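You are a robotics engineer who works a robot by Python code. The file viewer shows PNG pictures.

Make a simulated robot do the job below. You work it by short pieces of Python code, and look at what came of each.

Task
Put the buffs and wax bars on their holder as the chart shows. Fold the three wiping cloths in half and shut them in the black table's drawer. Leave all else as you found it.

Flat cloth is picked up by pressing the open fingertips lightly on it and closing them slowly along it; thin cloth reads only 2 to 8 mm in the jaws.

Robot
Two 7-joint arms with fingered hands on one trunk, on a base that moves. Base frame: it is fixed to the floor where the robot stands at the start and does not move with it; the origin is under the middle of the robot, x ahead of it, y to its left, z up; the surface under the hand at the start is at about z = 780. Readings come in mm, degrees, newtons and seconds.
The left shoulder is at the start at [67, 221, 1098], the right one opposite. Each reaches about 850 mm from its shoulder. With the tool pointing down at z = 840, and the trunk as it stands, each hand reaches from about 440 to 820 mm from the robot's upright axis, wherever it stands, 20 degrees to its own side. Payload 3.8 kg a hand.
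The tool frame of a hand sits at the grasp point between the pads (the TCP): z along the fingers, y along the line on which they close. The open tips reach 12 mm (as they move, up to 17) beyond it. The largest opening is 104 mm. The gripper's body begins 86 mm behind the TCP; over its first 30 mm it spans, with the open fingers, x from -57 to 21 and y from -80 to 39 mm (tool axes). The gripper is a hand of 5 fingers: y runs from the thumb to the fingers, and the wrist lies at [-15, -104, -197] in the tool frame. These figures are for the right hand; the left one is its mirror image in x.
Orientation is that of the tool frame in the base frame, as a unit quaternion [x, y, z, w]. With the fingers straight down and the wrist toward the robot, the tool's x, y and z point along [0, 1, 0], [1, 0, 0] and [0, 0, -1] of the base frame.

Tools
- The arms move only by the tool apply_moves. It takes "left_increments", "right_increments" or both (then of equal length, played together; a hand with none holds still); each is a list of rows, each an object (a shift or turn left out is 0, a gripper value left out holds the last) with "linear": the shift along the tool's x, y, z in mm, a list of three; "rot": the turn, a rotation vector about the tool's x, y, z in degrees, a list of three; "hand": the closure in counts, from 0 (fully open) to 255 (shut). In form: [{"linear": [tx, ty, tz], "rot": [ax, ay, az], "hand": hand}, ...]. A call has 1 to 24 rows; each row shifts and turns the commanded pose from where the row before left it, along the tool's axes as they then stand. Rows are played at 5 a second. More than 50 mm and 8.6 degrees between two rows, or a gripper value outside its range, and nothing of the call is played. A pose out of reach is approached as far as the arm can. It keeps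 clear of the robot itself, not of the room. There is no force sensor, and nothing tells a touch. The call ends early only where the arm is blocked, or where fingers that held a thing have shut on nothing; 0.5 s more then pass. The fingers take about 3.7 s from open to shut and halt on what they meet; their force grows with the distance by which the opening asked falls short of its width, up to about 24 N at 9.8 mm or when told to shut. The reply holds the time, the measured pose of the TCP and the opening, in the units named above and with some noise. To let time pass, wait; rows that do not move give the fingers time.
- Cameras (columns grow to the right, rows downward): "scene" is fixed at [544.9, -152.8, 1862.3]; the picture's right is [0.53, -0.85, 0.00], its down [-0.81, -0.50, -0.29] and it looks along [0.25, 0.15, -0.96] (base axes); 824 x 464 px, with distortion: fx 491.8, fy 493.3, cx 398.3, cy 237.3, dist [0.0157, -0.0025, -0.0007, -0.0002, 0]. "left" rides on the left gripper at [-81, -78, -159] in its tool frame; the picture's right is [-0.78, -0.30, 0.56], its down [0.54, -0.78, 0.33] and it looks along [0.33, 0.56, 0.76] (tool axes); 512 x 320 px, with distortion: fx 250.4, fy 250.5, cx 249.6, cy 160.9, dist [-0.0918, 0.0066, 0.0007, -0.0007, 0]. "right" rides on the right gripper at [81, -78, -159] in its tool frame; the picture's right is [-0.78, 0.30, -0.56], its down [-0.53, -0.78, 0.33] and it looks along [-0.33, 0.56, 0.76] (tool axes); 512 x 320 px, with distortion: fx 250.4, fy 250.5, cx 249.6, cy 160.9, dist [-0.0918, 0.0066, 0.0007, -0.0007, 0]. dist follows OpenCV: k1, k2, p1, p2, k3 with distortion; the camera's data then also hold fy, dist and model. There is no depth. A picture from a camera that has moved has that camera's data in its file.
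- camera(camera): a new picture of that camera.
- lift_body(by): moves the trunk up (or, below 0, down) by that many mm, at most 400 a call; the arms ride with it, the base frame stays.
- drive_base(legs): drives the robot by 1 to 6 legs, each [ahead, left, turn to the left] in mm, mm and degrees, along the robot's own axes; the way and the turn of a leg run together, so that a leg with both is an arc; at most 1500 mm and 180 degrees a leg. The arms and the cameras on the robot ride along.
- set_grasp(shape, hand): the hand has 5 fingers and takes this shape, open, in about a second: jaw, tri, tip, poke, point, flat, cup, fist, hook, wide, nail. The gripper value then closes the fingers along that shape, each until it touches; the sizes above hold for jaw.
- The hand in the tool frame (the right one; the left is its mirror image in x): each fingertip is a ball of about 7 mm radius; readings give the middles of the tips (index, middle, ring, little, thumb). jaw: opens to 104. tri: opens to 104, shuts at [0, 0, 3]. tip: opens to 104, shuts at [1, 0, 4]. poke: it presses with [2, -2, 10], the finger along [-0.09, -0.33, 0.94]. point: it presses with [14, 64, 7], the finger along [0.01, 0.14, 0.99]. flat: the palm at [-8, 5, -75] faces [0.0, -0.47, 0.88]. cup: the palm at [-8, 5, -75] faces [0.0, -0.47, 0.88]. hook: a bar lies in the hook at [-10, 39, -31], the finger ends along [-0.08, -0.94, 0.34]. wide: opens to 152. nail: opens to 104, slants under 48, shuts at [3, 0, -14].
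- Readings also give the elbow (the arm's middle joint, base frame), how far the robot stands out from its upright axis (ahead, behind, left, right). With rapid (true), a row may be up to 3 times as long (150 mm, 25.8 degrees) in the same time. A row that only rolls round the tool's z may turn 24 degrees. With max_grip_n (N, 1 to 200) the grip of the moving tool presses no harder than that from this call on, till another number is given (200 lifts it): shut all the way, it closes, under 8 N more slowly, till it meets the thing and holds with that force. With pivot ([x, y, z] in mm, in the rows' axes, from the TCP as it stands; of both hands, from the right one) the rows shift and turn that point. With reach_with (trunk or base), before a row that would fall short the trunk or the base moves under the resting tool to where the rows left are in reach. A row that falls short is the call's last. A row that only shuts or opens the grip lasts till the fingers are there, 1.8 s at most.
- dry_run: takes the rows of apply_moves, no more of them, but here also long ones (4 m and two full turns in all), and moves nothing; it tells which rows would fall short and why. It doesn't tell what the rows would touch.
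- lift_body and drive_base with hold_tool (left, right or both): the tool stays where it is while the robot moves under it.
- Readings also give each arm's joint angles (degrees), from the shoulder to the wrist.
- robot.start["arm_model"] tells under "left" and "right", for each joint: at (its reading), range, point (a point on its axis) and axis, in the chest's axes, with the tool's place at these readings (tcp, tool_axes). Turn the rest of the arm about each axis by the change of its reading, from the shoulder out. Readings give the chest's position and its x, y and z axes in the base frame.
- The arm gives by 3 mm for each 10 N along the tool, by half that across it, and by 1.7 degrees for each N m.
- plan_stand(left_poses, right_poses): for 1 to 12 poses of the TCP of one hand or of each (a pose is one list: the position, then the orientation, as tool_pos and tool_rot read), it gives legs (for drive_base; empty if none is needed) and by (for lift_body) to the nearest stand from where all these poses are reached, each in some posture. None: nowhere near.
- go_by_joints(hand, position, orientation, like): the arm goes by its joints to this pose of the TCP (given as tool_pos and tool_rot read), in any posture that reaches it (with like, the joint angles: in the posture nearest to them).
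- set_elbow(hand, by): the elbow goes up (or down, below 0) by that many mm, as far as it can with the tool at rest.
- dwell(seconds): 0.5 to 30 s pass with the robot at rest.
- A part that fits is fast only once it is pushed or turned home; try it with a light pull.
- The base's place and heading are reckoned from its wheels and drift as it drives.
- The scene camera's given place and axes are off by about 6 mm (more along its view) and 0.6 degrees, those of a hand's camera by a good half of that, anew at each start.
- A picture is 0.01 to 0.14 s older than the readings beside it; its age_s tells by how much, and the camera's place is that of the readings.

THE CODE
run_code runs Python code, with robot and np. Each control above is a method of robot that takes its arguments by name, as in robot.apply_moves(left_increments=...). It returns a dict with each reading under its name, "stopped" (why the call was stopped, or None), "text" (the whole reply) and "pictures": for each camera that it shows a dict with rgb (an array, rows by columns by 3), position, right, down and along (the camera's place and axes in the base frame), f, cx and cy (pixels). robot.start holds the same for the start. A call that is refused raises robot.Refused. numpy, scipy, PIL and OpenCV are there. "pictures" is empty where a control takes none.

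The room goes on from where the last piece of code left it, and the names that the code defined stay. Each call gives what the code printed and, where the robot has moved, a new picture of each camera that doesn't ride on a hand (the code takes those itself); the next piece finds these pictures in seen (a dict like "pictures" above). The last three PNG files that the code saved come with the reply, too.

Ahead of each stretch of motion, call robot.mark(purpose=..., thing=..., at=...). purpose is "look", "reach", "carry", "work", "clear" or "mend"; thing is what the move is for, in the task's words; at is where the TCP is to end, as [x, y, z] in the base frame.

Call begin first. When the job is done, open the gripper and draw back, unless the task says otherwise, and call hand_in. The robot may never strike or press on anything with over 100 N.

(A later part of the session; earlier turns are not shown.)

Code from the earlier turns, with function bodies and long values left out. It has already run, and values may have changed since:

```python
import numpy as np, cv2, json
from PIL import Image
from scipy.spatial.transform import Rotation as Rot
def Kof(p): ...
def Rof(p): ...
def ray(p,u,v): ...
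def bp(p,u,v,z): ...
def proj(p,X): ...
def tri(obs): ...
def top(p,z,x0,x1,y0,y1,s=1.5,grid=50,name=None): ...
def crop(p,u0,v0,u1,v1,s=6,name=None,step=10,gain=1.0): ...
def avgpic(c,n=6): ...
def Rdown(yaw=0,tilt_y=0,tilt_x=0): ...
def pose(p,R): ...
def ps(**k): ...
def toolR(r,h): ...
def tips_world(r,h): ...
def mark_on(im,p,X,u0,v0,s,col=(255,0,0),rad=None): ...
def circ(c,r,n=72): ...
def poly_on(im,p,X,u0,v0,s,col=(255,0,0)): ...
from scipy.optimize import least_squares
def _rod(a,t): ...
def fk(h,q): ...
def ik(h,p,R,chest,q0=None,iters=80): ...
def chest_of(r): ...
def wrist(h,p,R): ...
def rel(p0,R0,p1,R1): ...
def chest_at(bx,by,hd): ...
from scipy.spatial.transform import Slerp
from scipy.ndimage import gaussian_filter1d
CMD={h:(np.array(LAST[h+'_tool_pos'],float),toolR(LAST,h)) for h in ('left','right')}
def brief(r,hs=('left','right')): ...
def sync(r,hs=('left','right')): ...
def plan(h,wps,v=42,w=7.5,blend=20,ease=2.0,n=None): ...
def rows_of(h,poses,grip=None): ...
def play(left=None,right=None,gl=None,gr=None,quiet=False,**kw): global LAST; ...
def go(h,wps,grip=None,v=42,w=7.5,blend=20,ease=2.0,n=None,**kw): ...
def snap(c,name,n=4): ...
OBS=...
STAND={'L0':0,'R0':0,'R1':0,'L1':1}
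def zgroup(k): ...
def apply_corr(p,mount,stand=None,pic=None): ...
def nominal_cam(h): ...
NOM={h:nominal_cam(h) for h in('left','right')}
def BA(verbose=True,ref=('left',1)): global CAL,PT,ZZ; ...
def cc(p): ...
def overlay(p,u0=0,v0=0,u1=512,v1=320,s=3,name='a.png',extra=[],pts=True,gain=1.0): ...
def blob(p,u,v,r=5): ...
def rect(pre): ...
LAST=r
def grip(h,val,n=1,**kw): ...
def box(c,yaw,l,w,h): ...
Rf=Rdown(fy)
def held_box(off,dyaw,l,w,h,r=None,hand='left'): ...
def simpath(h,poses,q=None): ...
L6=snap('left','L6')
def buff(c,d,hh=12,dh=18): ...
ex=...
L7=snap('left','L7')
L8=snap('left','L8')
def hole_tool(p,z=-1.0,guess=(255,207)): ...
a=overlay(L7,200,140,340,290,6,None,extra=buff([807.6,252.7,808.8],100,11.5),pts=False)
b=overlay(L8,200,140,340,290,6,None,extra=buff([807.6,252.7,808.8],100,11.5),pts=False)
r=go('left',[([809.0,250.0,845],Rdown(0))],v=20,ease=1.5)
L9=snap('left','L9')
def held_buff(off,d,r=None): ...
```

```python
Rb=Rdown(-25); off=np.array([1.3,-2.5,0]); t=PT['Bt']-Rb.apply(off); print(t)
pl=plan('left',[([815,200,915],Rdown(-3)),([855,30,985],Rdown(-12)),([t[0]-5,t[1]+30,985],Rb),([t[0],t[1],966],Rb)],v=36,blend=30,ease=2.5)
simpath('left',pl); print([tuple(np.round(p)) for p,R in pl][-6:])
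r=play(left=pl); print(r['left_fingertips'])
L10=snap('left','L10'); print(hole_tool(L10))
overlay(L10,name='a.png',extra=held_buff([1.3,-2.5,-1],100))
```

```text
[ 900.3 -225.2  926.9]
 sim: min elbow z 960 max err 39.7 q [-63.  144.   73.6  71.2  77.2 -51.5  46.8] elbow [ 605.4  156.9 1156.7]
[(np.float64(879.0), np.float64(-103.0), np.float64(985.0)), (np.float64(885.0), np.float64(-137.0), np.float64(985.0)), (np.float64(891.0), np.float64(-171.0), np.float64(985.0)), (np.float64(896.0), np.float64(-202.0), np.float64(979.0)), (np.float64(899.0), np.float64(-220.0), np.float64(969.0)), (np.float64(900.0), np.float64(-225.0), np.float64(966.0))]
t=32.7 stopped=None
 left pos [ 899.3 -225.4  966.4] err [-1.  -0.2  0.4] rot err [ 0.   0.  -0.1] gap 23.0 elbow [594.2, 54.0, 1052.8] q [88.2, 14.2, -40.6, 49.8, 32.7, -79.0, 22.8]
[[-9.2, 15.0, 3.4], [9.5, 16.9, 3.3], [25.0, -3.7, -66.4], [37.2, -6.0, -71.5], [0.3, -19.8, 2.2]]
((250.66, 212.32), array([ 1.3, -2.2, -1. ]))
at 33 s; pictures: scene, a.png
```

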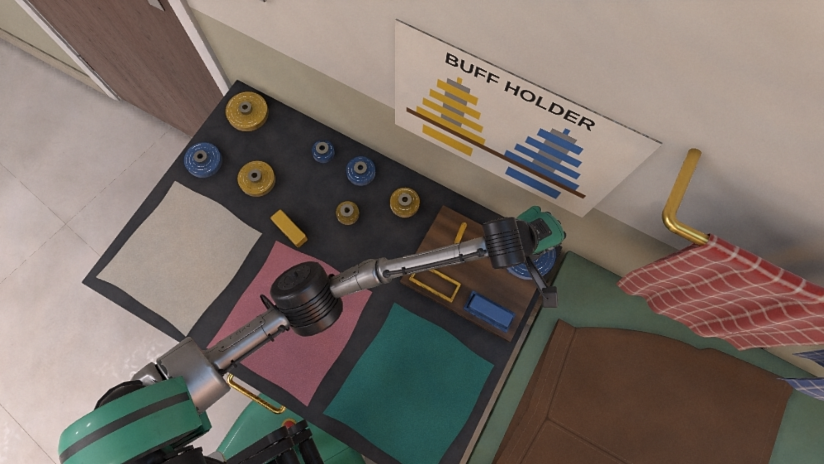

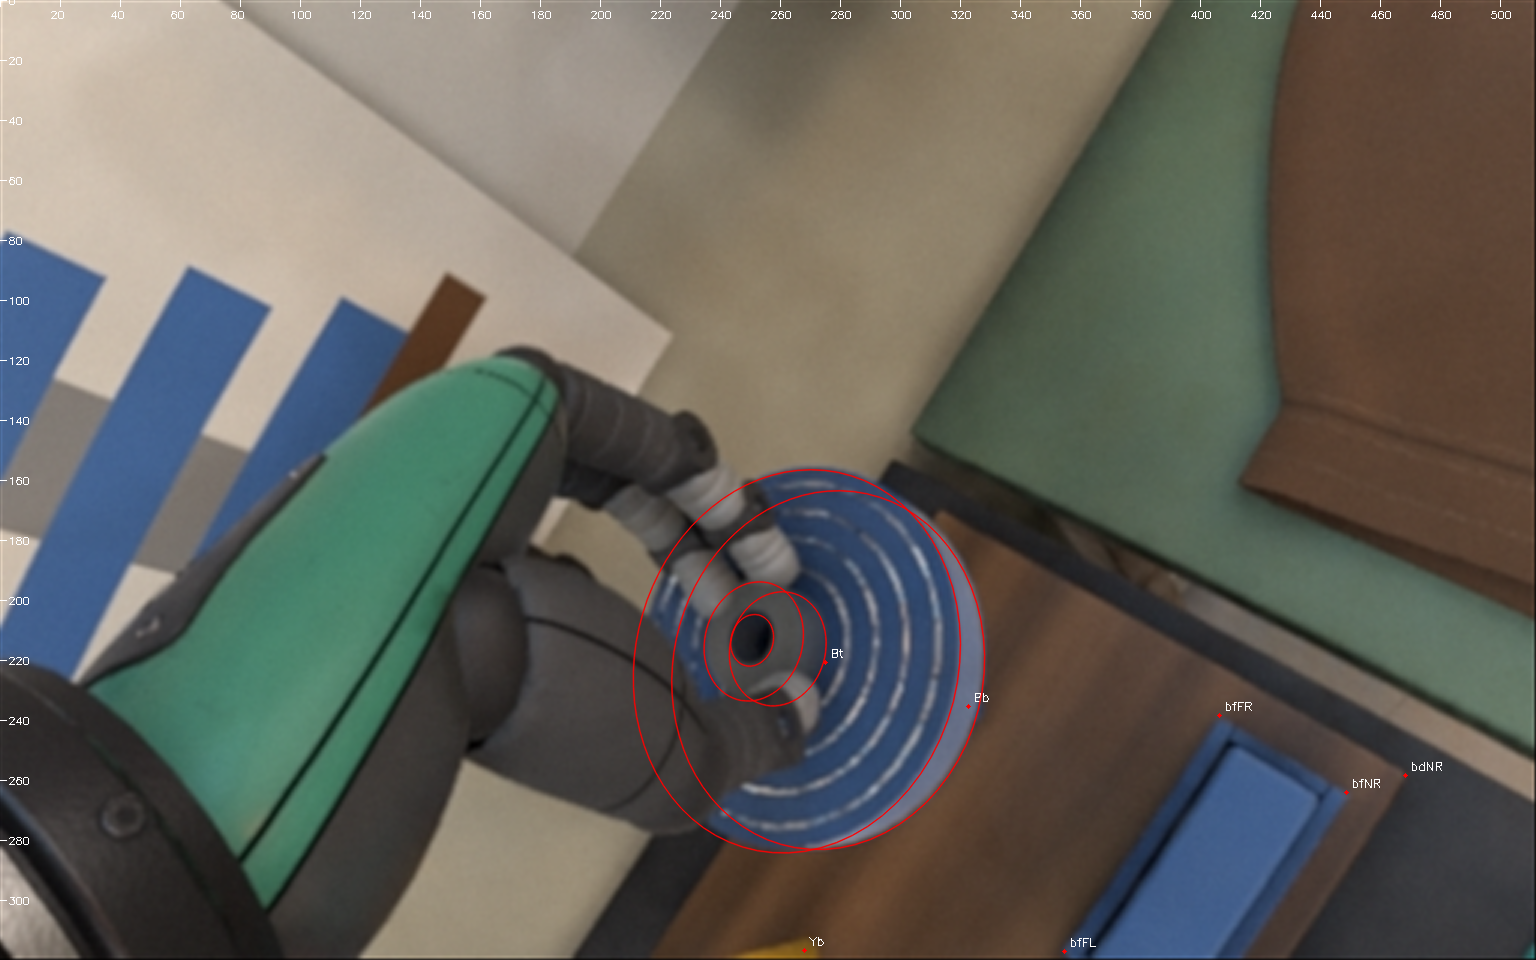

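```python
r=go('left',[([t[0]+0.6,t[1]+0.2,918],Rb)],v=10,ease=1.5); print(r['left_fingertips'])
L11=snap('left','L11')
overlay(L11,170,140,350,300,7,name='a.png',extra=held_buff([1.3,-2.5,-1],100))
```

```text
t=34.5 stopped=None
 left pos [ 900.7 -225.4  918.8] err [-0.2 -0.4  0.8] rot err [ 0.   0.  -0.1] gap 22.3 elbow [591.0, 60.1, 1027.9] q [83.1, 14.9, -40.9, 51.2, 31.4, -75.1, 23.9]
[[-8.5, 15.0, 3.3], [9.3, 16.7, 2.7], [25.0, -3.7, -66.4], [36.3, -5.4, -71.3], [-0.6, -20.1, 2.6]]
at 35 s; pictures: scene, a.png
```

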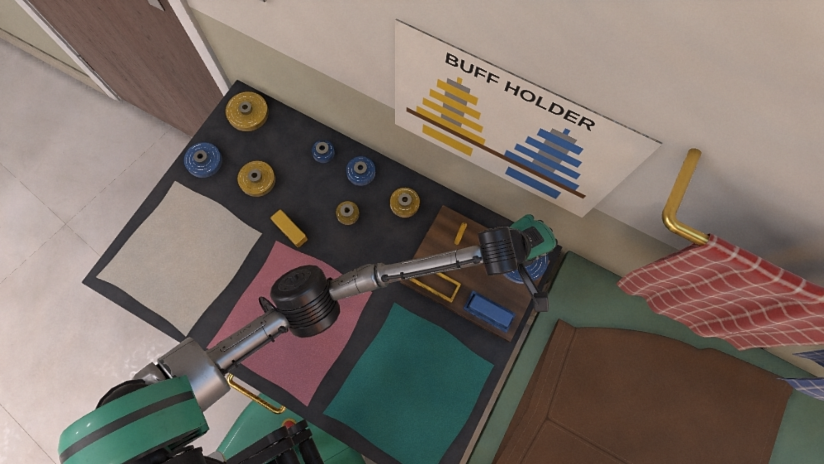

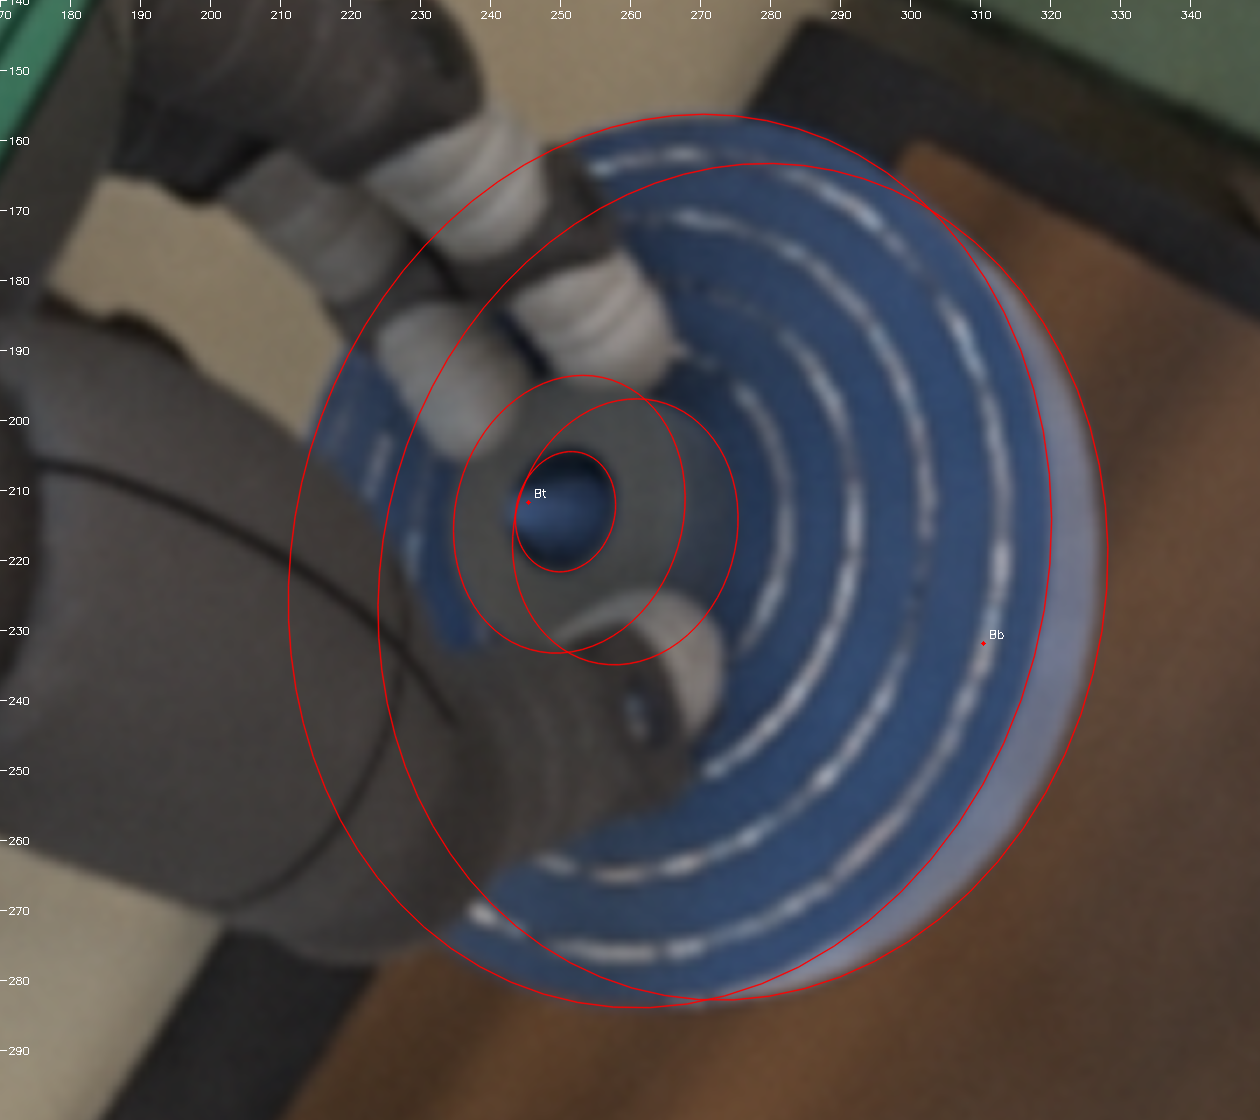

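```python
r=go('left',[([t[0]+0.2,t[1]+0.4,855],Rb)],v=16,ease=2); print(r['left_fingertips'])
L12=snap('left','L12')
overlay(L12,120,120,350,300,6,name='a.png',extra=held_buff([1.3,-2.5,-1],100),gain=1.5)
```

```text
t=36.2 stopped=None
 left pos [ 901.1 -224.8  856.2] err [0.6 0.  1.2] rot err [ 0.  0. -0.] gap 22.3 elbow [585.1, 65.2, 1003.0] q [78.0, 15.5, -43.4, 50.4, 31.0, -68.5, 25.5]
[[-8.5, 15.0, 3.3], [9.3, 16.7, 2.7], [25.0, -3.7, -66.4], [36.3, -5.4, -71.3], [-0.6, -20.1, 2.6]]
at 36 s; pictures: scene, a.png
```

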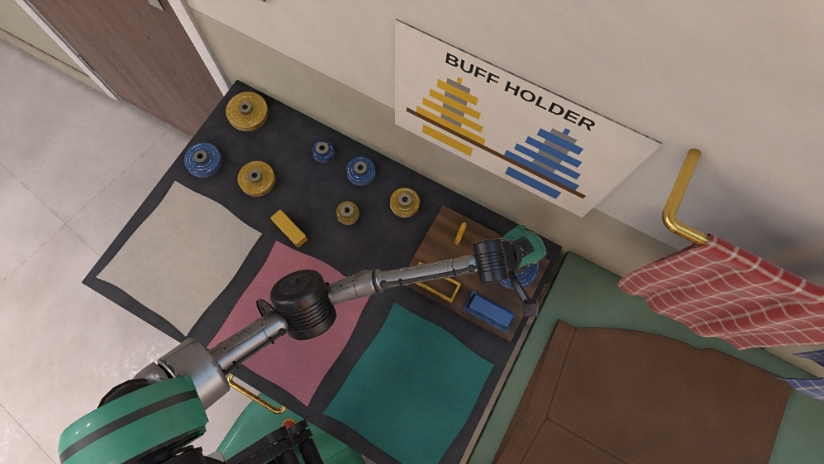

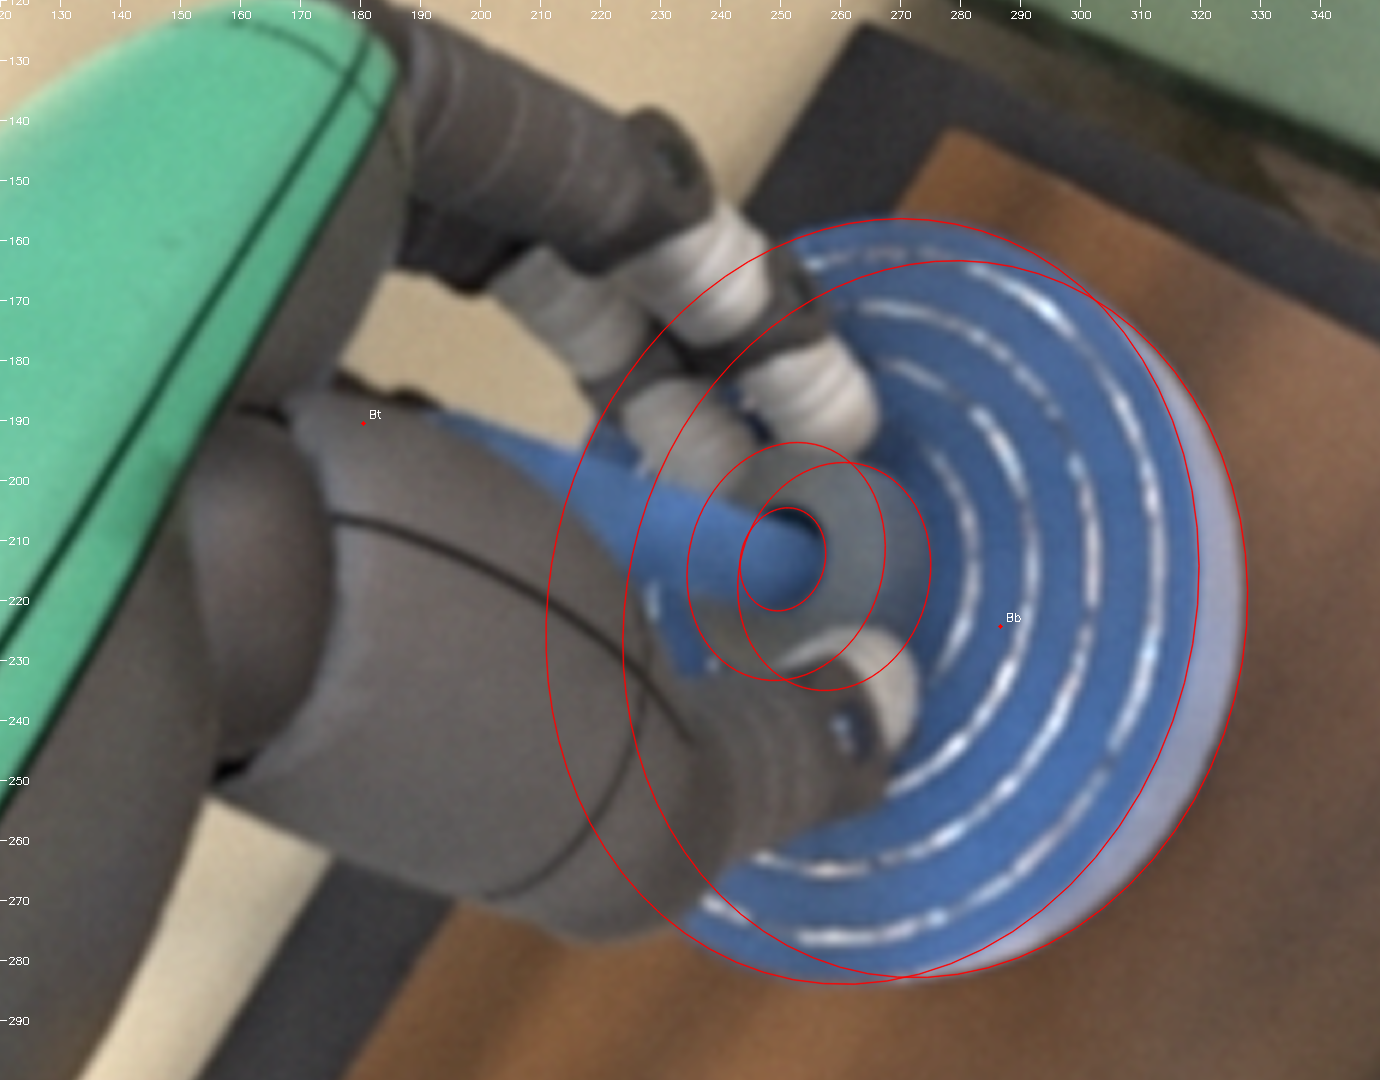

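```python
def dry(h,pl):
    rows=rows_of(h,pl)
    if len(rows)>24:
        idx=np.unique(np.round(np.linspace(0,len(pl)-1,24)).astype(int)); rows=rows_of(h,[pl[i] for i in idx])
    r=robot.dry_run(**{h+'_increments':rows}); ok=r['text'].startswith('every row is in reach')
    if not ok: print('DRY:',r['text'][:500])
    return ok
yc=(PT['ybNL']+PT['ybFR'])/2; d=PT['ybFL']-PT['ybFR']; yy=float(np.degrees(np.arctan2(-d[0],d[1]))); print(yc,yy)
robot.mark(purpose='clear',thing='largest blue buff',at=[float(t[0]),float(t[1]),960])
r=grip('left',140,quiet=True); print(r['left_finger_gap'])
L13=snap('left','L13')
p=CMD['left'][0]
pl=plan('left',[([p[0],p[1],968],Rb),([800,-100,968],Rdown(-20)),([yc[0]+5,yc[1]-30,885],Rdown(yy)),([yc[0]+2,yc[1],842],Rdown(yy))],blend=20)
print([tuple(int(x) for x in np.round(p)) for p,R in pl])
if dry('left',pl):
    robot.mark(purpose='reach',thing='yellow wax bar',at=[float(yc[0]),float(yc[1]),803])
    r=play(left=pl)
    L14=snap('left','L14')
    overlay(L14,190,130,410,300,7,extra=box(yc,yy,89.6,28.6,27))
overlay(L13,120,120,350,300,5,name='b.png',extra=buff(PT['Bb']+[0,0,29.5],100,11.5),gain=1.5)
```

```text
[714.  245.7 806.6] -13.117218949558312
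47.3
[(900, -225, 866), (900, -225, 897), (900, -225, 939), (893, -215, 967), (867, -183, 968), (841, -151, 968), (815, -119, 968), (796, -84, 964), (786, -45, 953), (776, -6, 943), (766, 33, 933), (756, 72, 923), (746, 111, 913), (736, 149, 902), (726, 188, 892), (718, 222, 875), (717, 240, 850), (716, 246, 842)]
t=42.1 stopped=None
 left pos [716.3 245.3 842.5] err [ 0.3 -0.4  0.5] rot err [-0.3 -0.1  0. ] gap 47.5 elbow [328.9, 365.1, 903.0] q [-20.0, 37.7, 50.8, 126.1, 51.6, -80.4, 6.5]
at 42 s; pictures: scene, a.png, b.png
```

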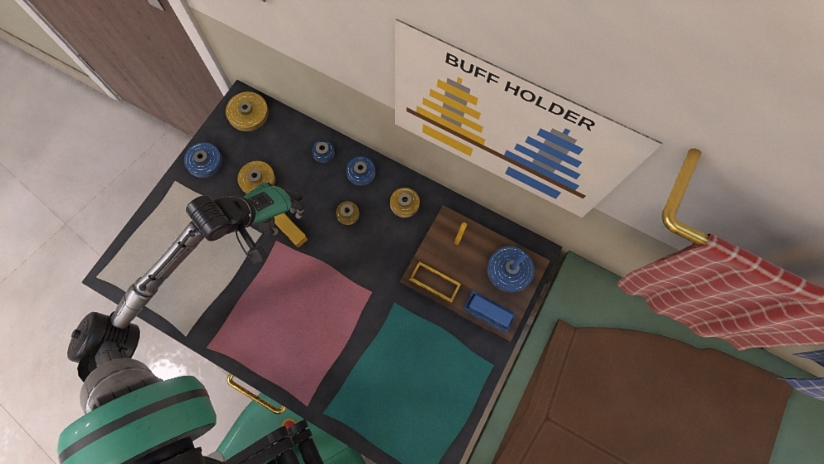

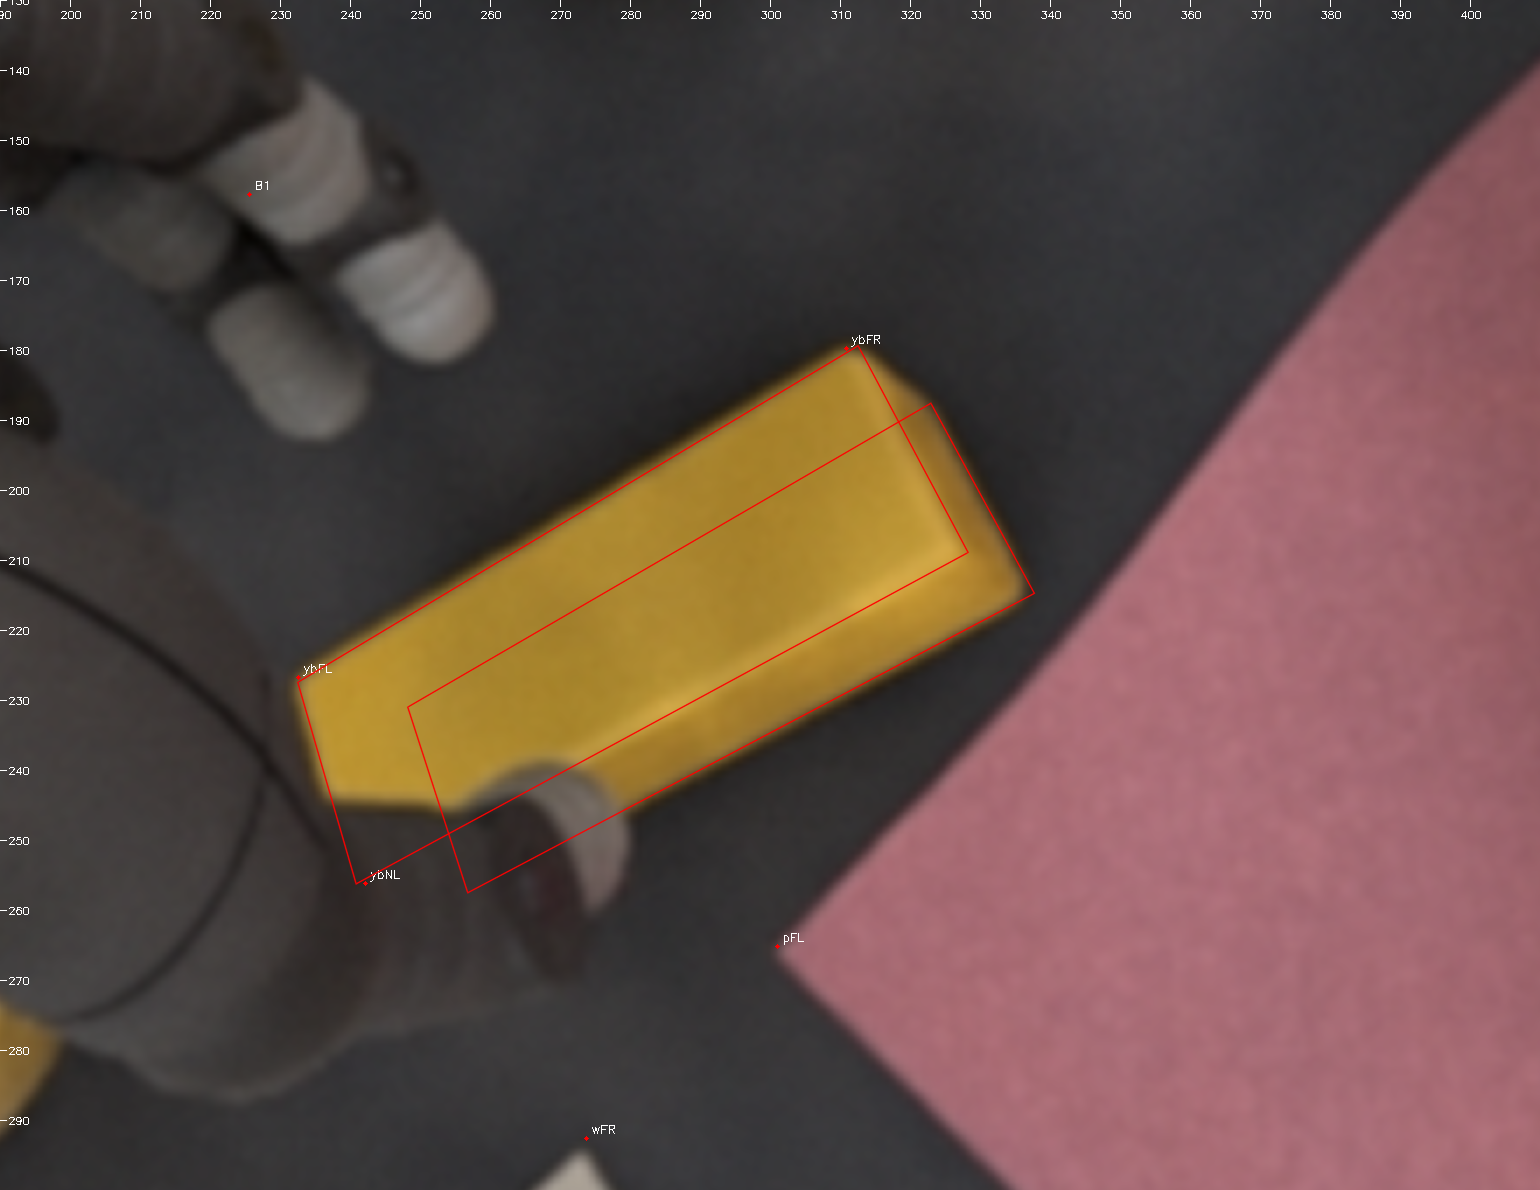

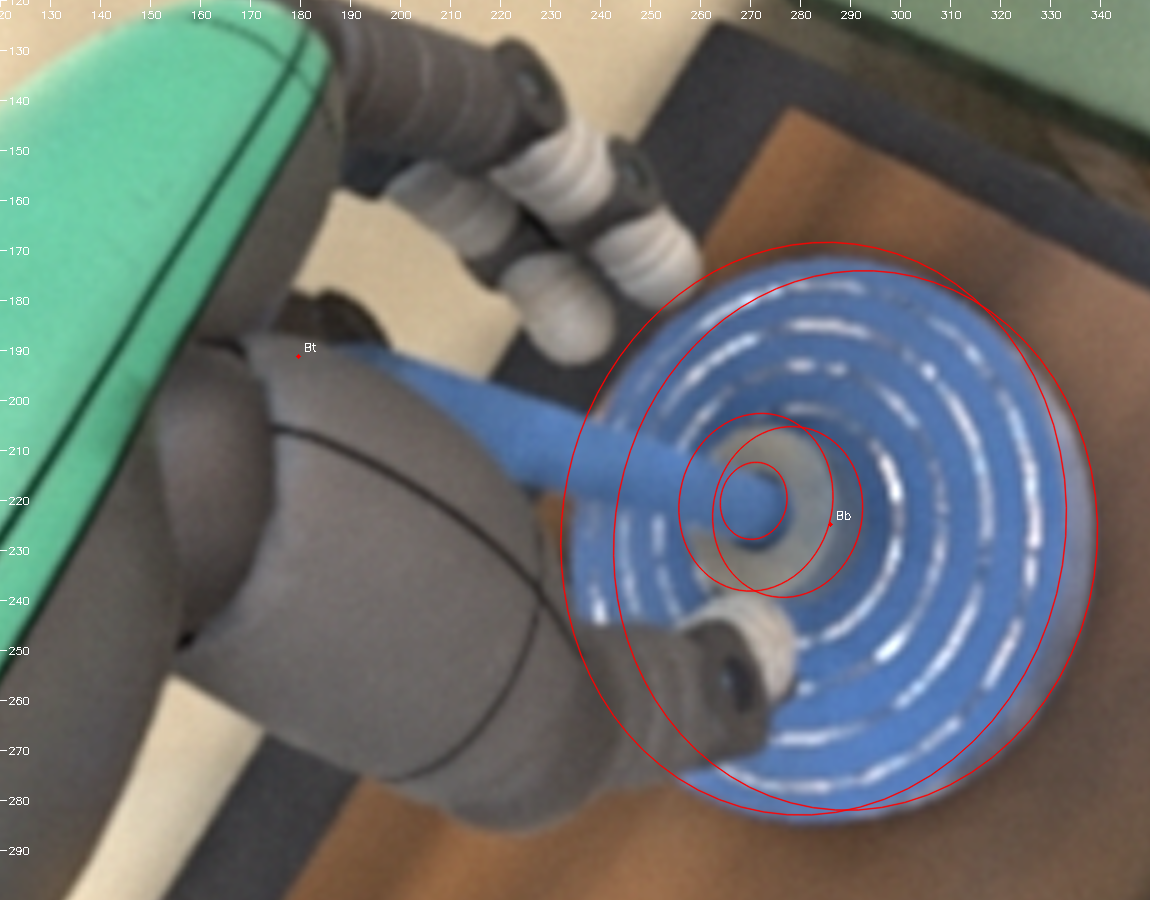

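```python
Ry=Rdown(yy); g=yc+[0.3,0.4,0]-Ry.apply([0,-2.3,0])
r=go('left',[([g[0],g[1],802.5],Ry)],v=20,ease=1.5)
r=grip('left',255,max_grip_n=12)
fc,_,_,_=rect('yf'); tgt=fc-Rf.apply([0,-2.3,0])
robot.mark(purpose='carry',thing='yellow wax bar',at=[float(tgt[0]),float(tgt[1]),820])
pl=plan('left',[([g[0],g[1],858],Ry),([tgt[0]-5,tgt[1]+25,862],Rf),([tgt[0],tgt[1],838],Rf)],v=38,blend=25)
if 22<r['left_finger_gap']<29 and dry('left',pl):
    r=play(left=pl)
    L15=snap('left','L15')
    overlay(L15,190,130,410,300,7,extra=held_box([0,-2.3,-3.9],0,89.6,28.6,27)+box(fc,3.4,103,44.5,8)); overlay(L15,name='b.png')
```

```text
t=43.3 stopped=None
 left pos [716.9 245.2 802.7] err [ 0.4 -0.3  0.2] rot err [-0.2 -0.1  0. ] gap 47.5 elbow [315.1, 358.0, 896.0] q [-21.3, 34.7, 46.7, 124.0, 48.0, -74.7, 4.7]
t=45.2 stopped=None
 left pos [716.7 245.5 802.5] err [ 0.2 -0.   0. ] rot err [-0.2 -0.1  0. ] gap 26.3 elbow [315.1, 358.0, 896.0] q [-21.3, 34.7, 46.7, 124.1, 48.0, -74.6, 4.7]
t=48.3 stopped=None
 left pos [789.8 -97.  838.4] err [0.7 0.8 0.4] rot err [ 0.2 -0.2  0. ] gap 26.0 elbow [544.8, 184.0, 913.7] q [50.2, 32.4, -33.2, 101.6, 14.6, -99.0, 59.8]
at 48 s; pictures: scene, a.png, b.png
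```

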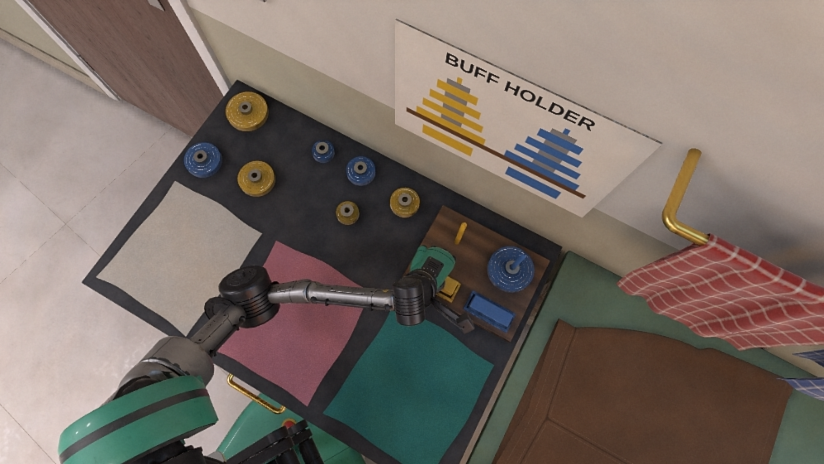

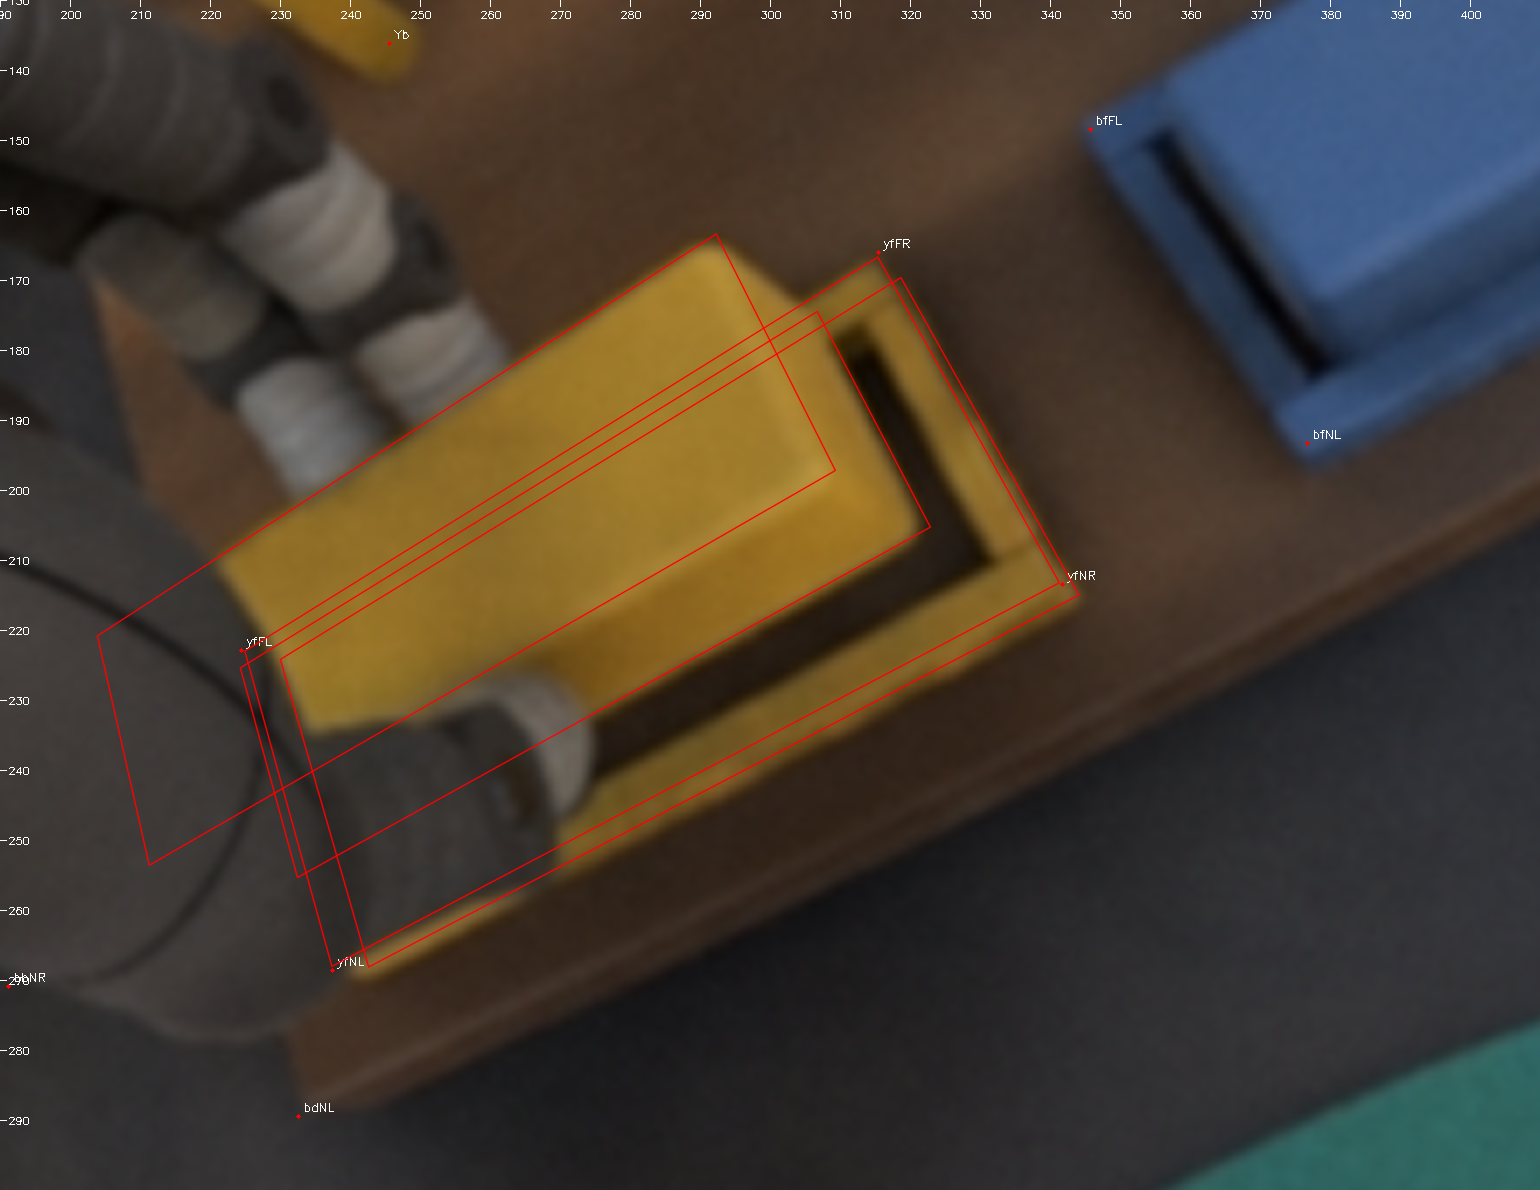

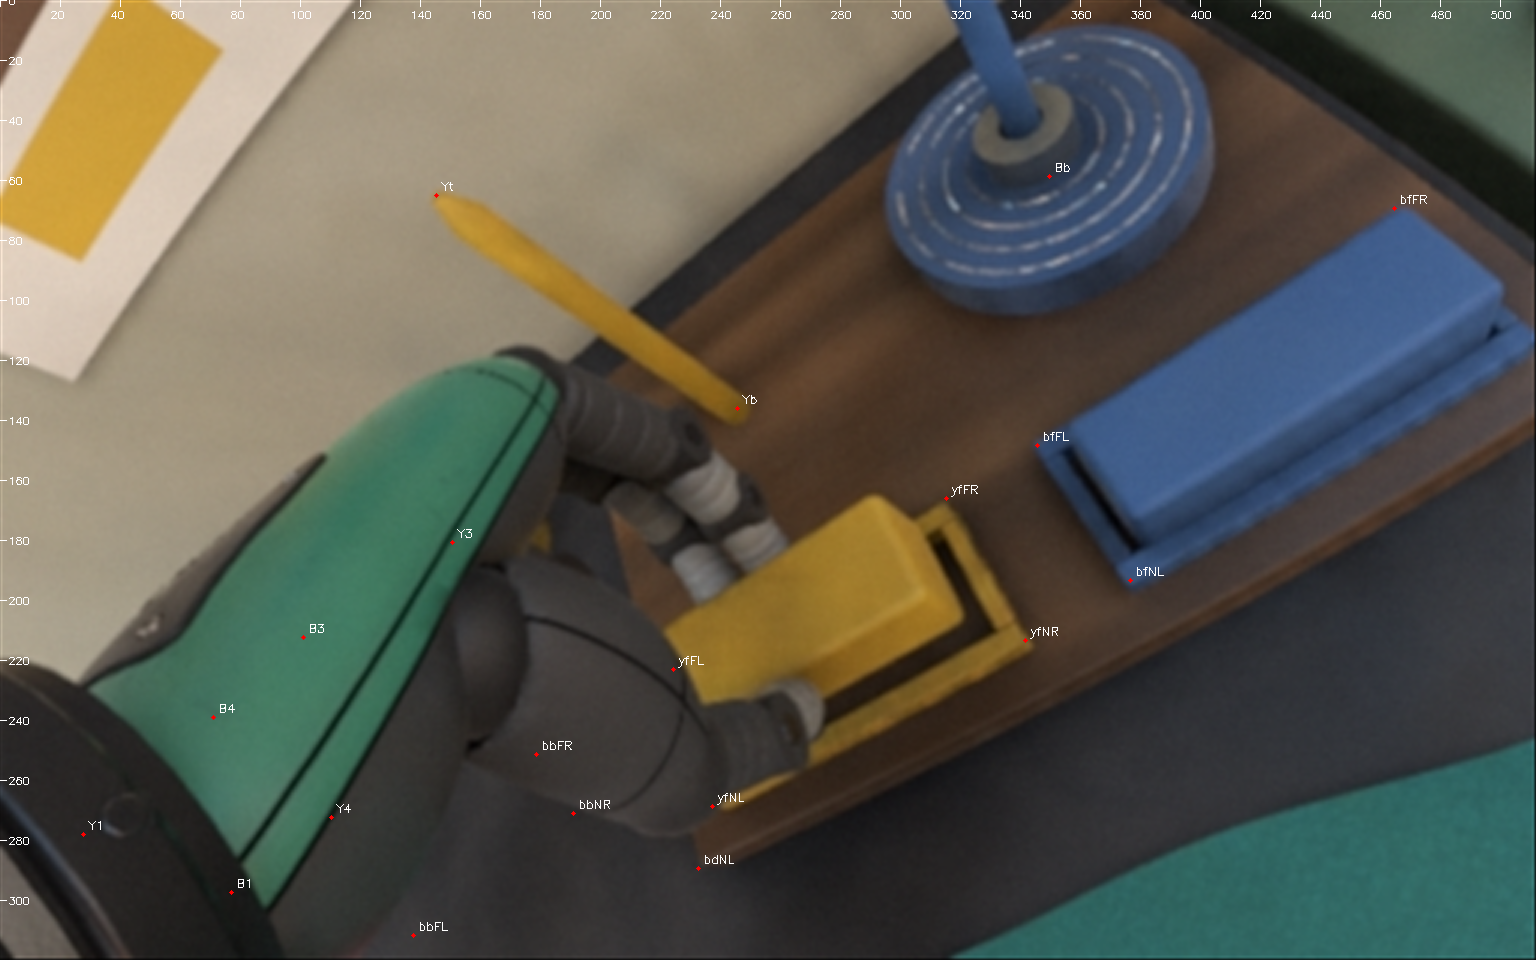

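```python
r=go('left',[([tgt[0]-0.9,tgt[1]-0.8,819.3],Rf)],v=9,ease=1)
L16=snap('left','L16')
ok=abs(r['left_tool_pos'][2]-819.3)<1.6
if ok:
    robot.mark(purpose='clear',thing='yellow wax bar',at=[float(tgt[0]),float(tgt[1]),870])
    r=grip('left',140,quiet=True)
    b=PT['Y1']; R1_=Rdown(28); g=b-R1_.apply([0.5,-2.3,0]); p=CMD['left'][0]
    pl=plan('left',[([p[0],p[1],876],Rf),([790,30,882],Rdown(6)),([g[0]-8,g[1]-20,872],R1_),([g[0],g[1],840],R1_)],blend=25)
    if dry('left',pl):
        robot.mark(purpose='reach',thing='largest yellow buff',at=[float(g[0]),float(g[1]),808])
        r=play(left=pl); L17=snap('left','L17')
        overlay(L17,190,130,410,300,6,extra=buff(np.r_[b[:2],808.8],100,11.5))
overlay(L16,190,130,410,300,4,name='b.png',extra=box(fc,3.4,103,44.5,8))
```

```text
t=49.6 stopped=None
 left pos [788.9 -98.3 819.7] err [0.7 0.3 0.4] rot err [ 0.1 -0.2  0. ] gap 26.0 elbow [539.1, 186.0, 908.0] q [48.4, 32.3, -33.8, 100.9, 13.4, -96.7, 60.6]
t=55.5 stopped=None
 left pos [905.2 514.9 841.7] err [-0.5  1.   1.7] rot err [ 0.3  0.1 -0.1] gap 47.0 elbow [500.1, 360.0, 1012.9] q [28.1, 69.2, 14.9, 46.4, 45.3, -61.5, 12.3]
at 56 s; pictures: scene, a.png, b.png
```

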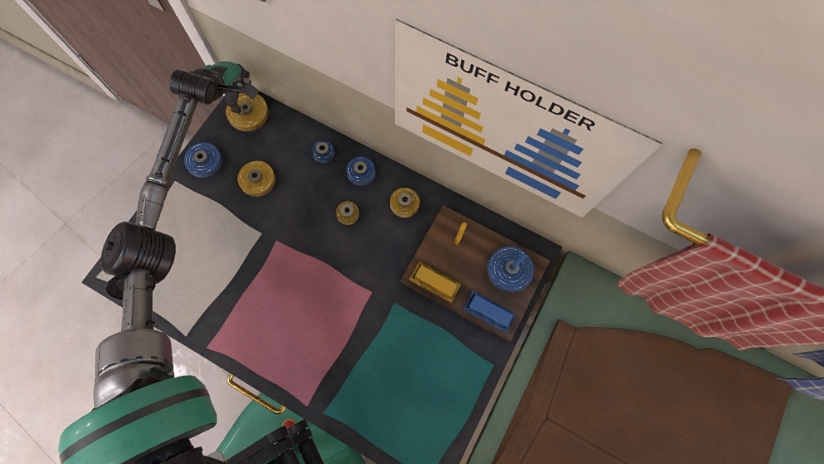

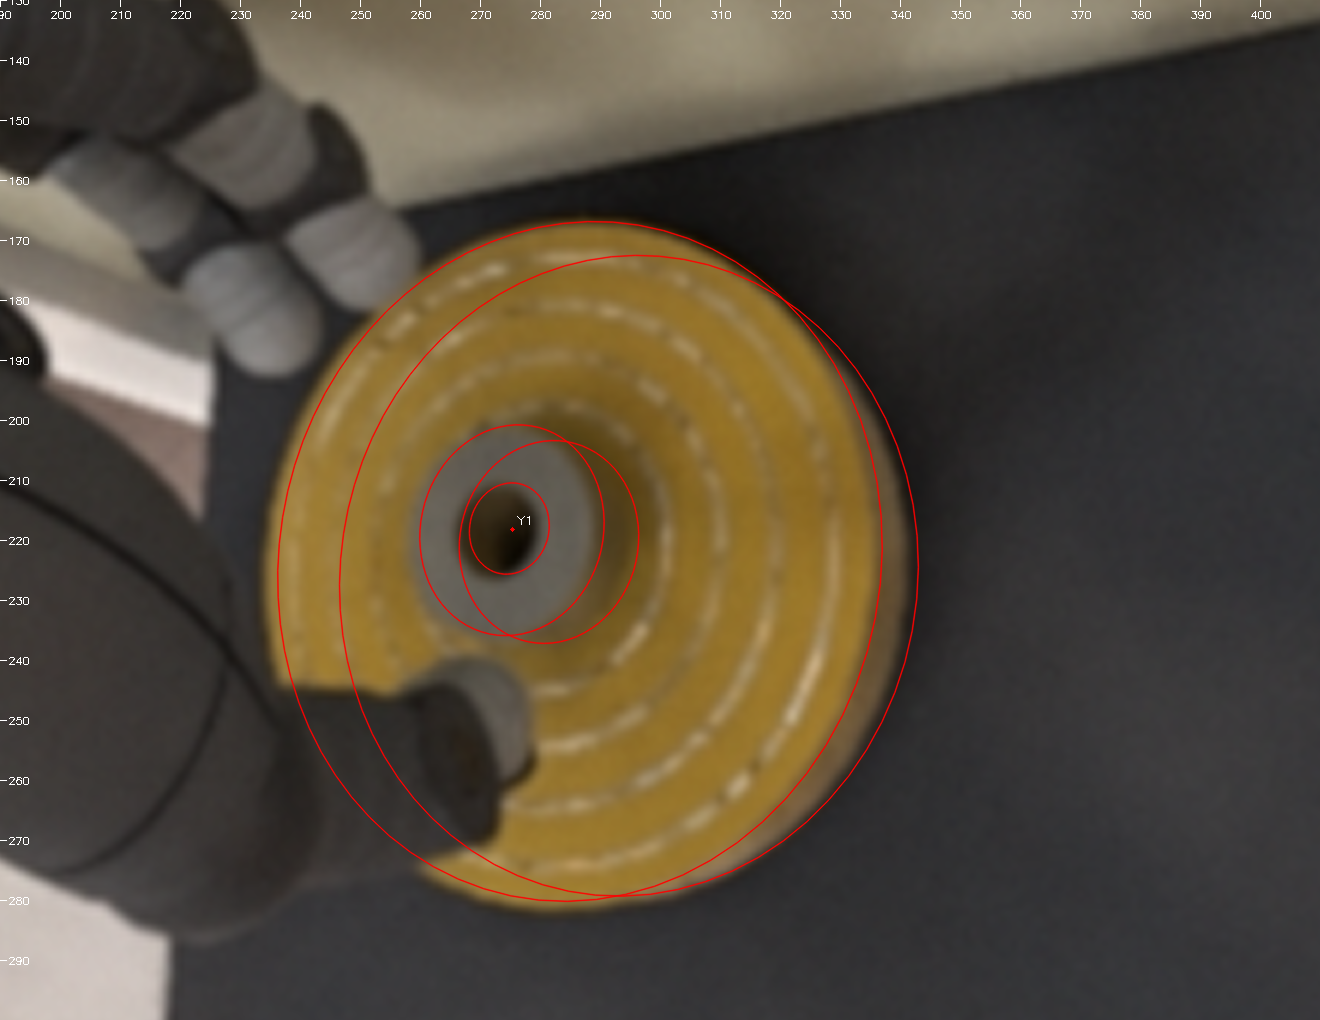

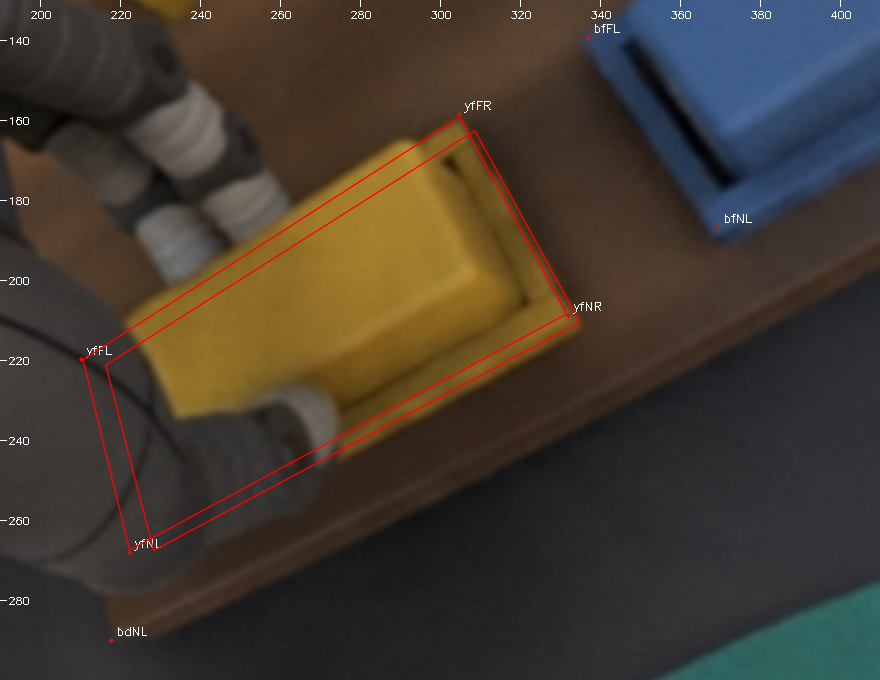

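```python
from scipy.ndimage import map_coordinates
from scipy.spatial import ConvexHull
DIA={'1':100,'2':84,'3':68,'4':52}
def sil(q,c,d,n=120):
    uv=np.vstack([proj(q,circ(np.array(c)+[0,0,-11.5],d/2,n)[:-1]),proj(q,circ(np.array(c)+[0,0,-29.5],d/2,n)[:-1])]); 
    return uv,ConvexHull(uv).vertices
def fit_buff(p,c0,k,verbose=True):
    q=cc(p); d=DIA[k[1]]; c=np.array(c0,float); rgb=(p['rgb'].astype(float)/255)**2.2
    ch_=rgb[...,0]+rgb[...,1]*.5 if k[0]=='Y' else rgb[...,2]
    hole=blob(p,*proj(q,c)[0],r=11); c=bp(q,*hole,c[2])
    for it in range(3):
        uv,hv=sil(q,c,d); E=[]
        for j,i in enumerate(hv):
            tn=uv[hv[(j+1)%len(hv)]]-uv[hv[j-1]]; nn=np.array([tn[1],-tn[0]])/np.linalg.norm(tn)
            if nn@(uv[i]-uv[hv].mean(0))<0: nn=-nn
            u,v=uv[i]
            if (v>234 and u<284) or u<232 or (u<266 and v<198): continue
            s=np.arange(-3.5,3.51,.1); pr=map_coordinates(ch_,[v+s*nn[1],u+s*nn[0]],order=3); gr=-np.gradient(gaussian_filter1d(pr,4)); m=np.argmax(gr)
            if 3<m<len(s)-4 and pr[5]>1.6*pr[-5]: E.append((i,nn,uv[i]+s[m]*nn))
        idx=[e[0] for e in E]; N=np.array([e[1] for e in E]); T=np.array([e[2] for e in E])
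        f=lambda x: np.r_[((sil(q,x,d)[0][idx]-T)*N).sum(1),1.5*(proj(q,x)[0]-hole)]
        s_=least_squares(f,c,loss='soft_l1',f_scale=.3); c=s_.x
    if verbose: print(' fit',k,c,'n',len(E),'rms',round(float(np.sqrt((s_.fun**2).mean())),2),'hole@808.8',bp(q,*hole,808.8))
    return c,hole
fit_buff(L6,[807.6,252.7,808.8],'B1'); fit_buff(L7,[807.6,252.7,808.8],'B1'); fit_buff(L6,[819,156,808.8],'Y4')
c,hole=fit_buff(L17,np.r_[PT['Y1'][:2],808.8],'Y1')
```

```text
fit B1 [808.  252.9 807.4] n 79 rms 0.85 hole@808.8 [807.4 252.4 808.8]
 fit B1 [807.5 253.2 808.8] n 53 rms 0.69 hole@808.8 [807.1 252.6 808.8]
 fit Y4 [819.2 156.3 807.1] n 121 rms 0.21 hole@808.8 [818.  156.4 808.8]
 fit Y1 [902.9 515.1 809.1] n 79 rms 0.57 hole@808.8 [902.6 514.9 808.8]
at 56 s; pictures: none, as the robot has not moved
```

```python
def terr(h='left'): return np.array(LAST[h+'_tool_pos'])-CMD[h][0]
HOFF=np.array([0.7,-2.4,0])
def pick(k,p):
    c,hole=fit_buff(p,np.r_[PT[k][:2],808.8],k); z=float(np.clip(0.6*c[2]+0.4*808.3,806,811)); c=bp(cc(p),*hole,z+0.5)
    R=CMD['left'][1]; g=c-R.apply(HOFF); g[2]=z-0.1; g=g-terr(); print(' grasp at',g)
    r=go('left',[(g,R)],grip=143,v=16,ease=1.5,quiet=True); print(' at',r['left_tool_pos'],terr(),r['left_fingertips'])
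    r=grip('left',255,max_grip_n=12,quiet=True); print(' gap',r['left_finger_gap'],r['left_fingertips'])
    pp=snap('left','g'+k); print(' hole',hole_tool(pp)); return r
NAME={'1':'largest','2':'second largest','3':'second smallest','4':'smallest'}
def nameof(k): return NAME[k[1]]+(' yellow' if k[0]=='Y' else ' blue')+' buff'
def peg_of(k): return PT[k[0]+'t'],(Rdown(-15) if k[0]=='Y' else Rdown(-25))
def seat_z(k): return max(855,ZZ['board']+28.5+29.5*(int(k[1])-1))
def carry(k,via=None):
    pg,R=peg_of(k); t=pg-R.apply([1.2,-2.4,0]); p,R0=CMD['left']
    sl=Slerp([0,1],Rot.concatenate([R0,R])); d=np.r_[t[:2]-p[:2],0]; D=np.linalg.norm(d); u=d/D
    w=[([p[0],p[1],p[2]+48],R0)]
    top_=np.array([t[0],t[1],984.]); back=110 if k[0]=='Y' else 235
    if D>back+40: w.append((top_-u*back-[12,0,0],sl(1-back/D)))
    else: w.append((np.array([p[0],p[1],975.])+u*15,sl(0.2)))
    w+=[(top_-u*22,R),([t[0],t[1],966],R)]
    pl=plan('left',w,v=38,blend=26,ease=2.5)
    # clearance of the disc to both pegs
    rr=DIA[k[1]]/2; bad=[tuple(np.round(P_)) for P_,_ in pl for pk in('Yt','Bt') if np.linalg.norm(P_[:2]-PT[pk][:2])<rr+25 and P_[2]<963]
    if bad or not dry('left',pl): print('NOT PLAYED',bad); return None
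    robot.mark(purpose='carry',thing=nameof(k),at=[float(t[0]),float(t[1]),float(seat_z(k))])
    r=play(left=pl); pp=snap('left','h'+k); uv,off=hole_tool(pp); print(' hole',uv,off)
    overlay(pp,name='a.png',extra=held_buff(off,DIA[k[1]])); return off
r=pick('Y1',L17)
if 20<r['left_finger_gap']<28: off=carry('Y1')
```

```text
fit Y1 [902.9 515.1 809.1] n 79 rms 0.57 hole@808.8 [902.6 514.9 808.8]
 grasp at [905.5 514.1 807. ]
 at [906.0, 515.7, 808.2] [0.5 1.6 1.2] [[-9.2, 29.9, 3.7], [8.0, 29.7, 4.9], [25.1, -7.2, -56.2], [37.1, -8.4, -61.5], [-0.4, -30.8, 3.4]]
 gap 22.4 [[-8.8, 15.4, 3.4], [7.9, 16.6, 4.3], [25.3, -6.5, -60.4], [35.8, -7.6, -66.3], [0.2, -20.2, 3.2]]
 hole ((251.86, 213.49), array([ 0.7, -3.5, -1. ]))
t=63.5 stopped=None
 left pos [894.2 -92.7 965.9] err [ 1.6  0.8 -0.1] rot err [ 0.  -0.4  0. ] gap 21.6 elbow [595.9, 155.8, 1002.1] q [73.9, 32.2, -31.0, 77.8, 31.5, -90.6, 29.4]
 hole (252.06, 213.29) [ 0.4 -3.5 -1. ]
at 63 s; pictures: scene, a.png
```

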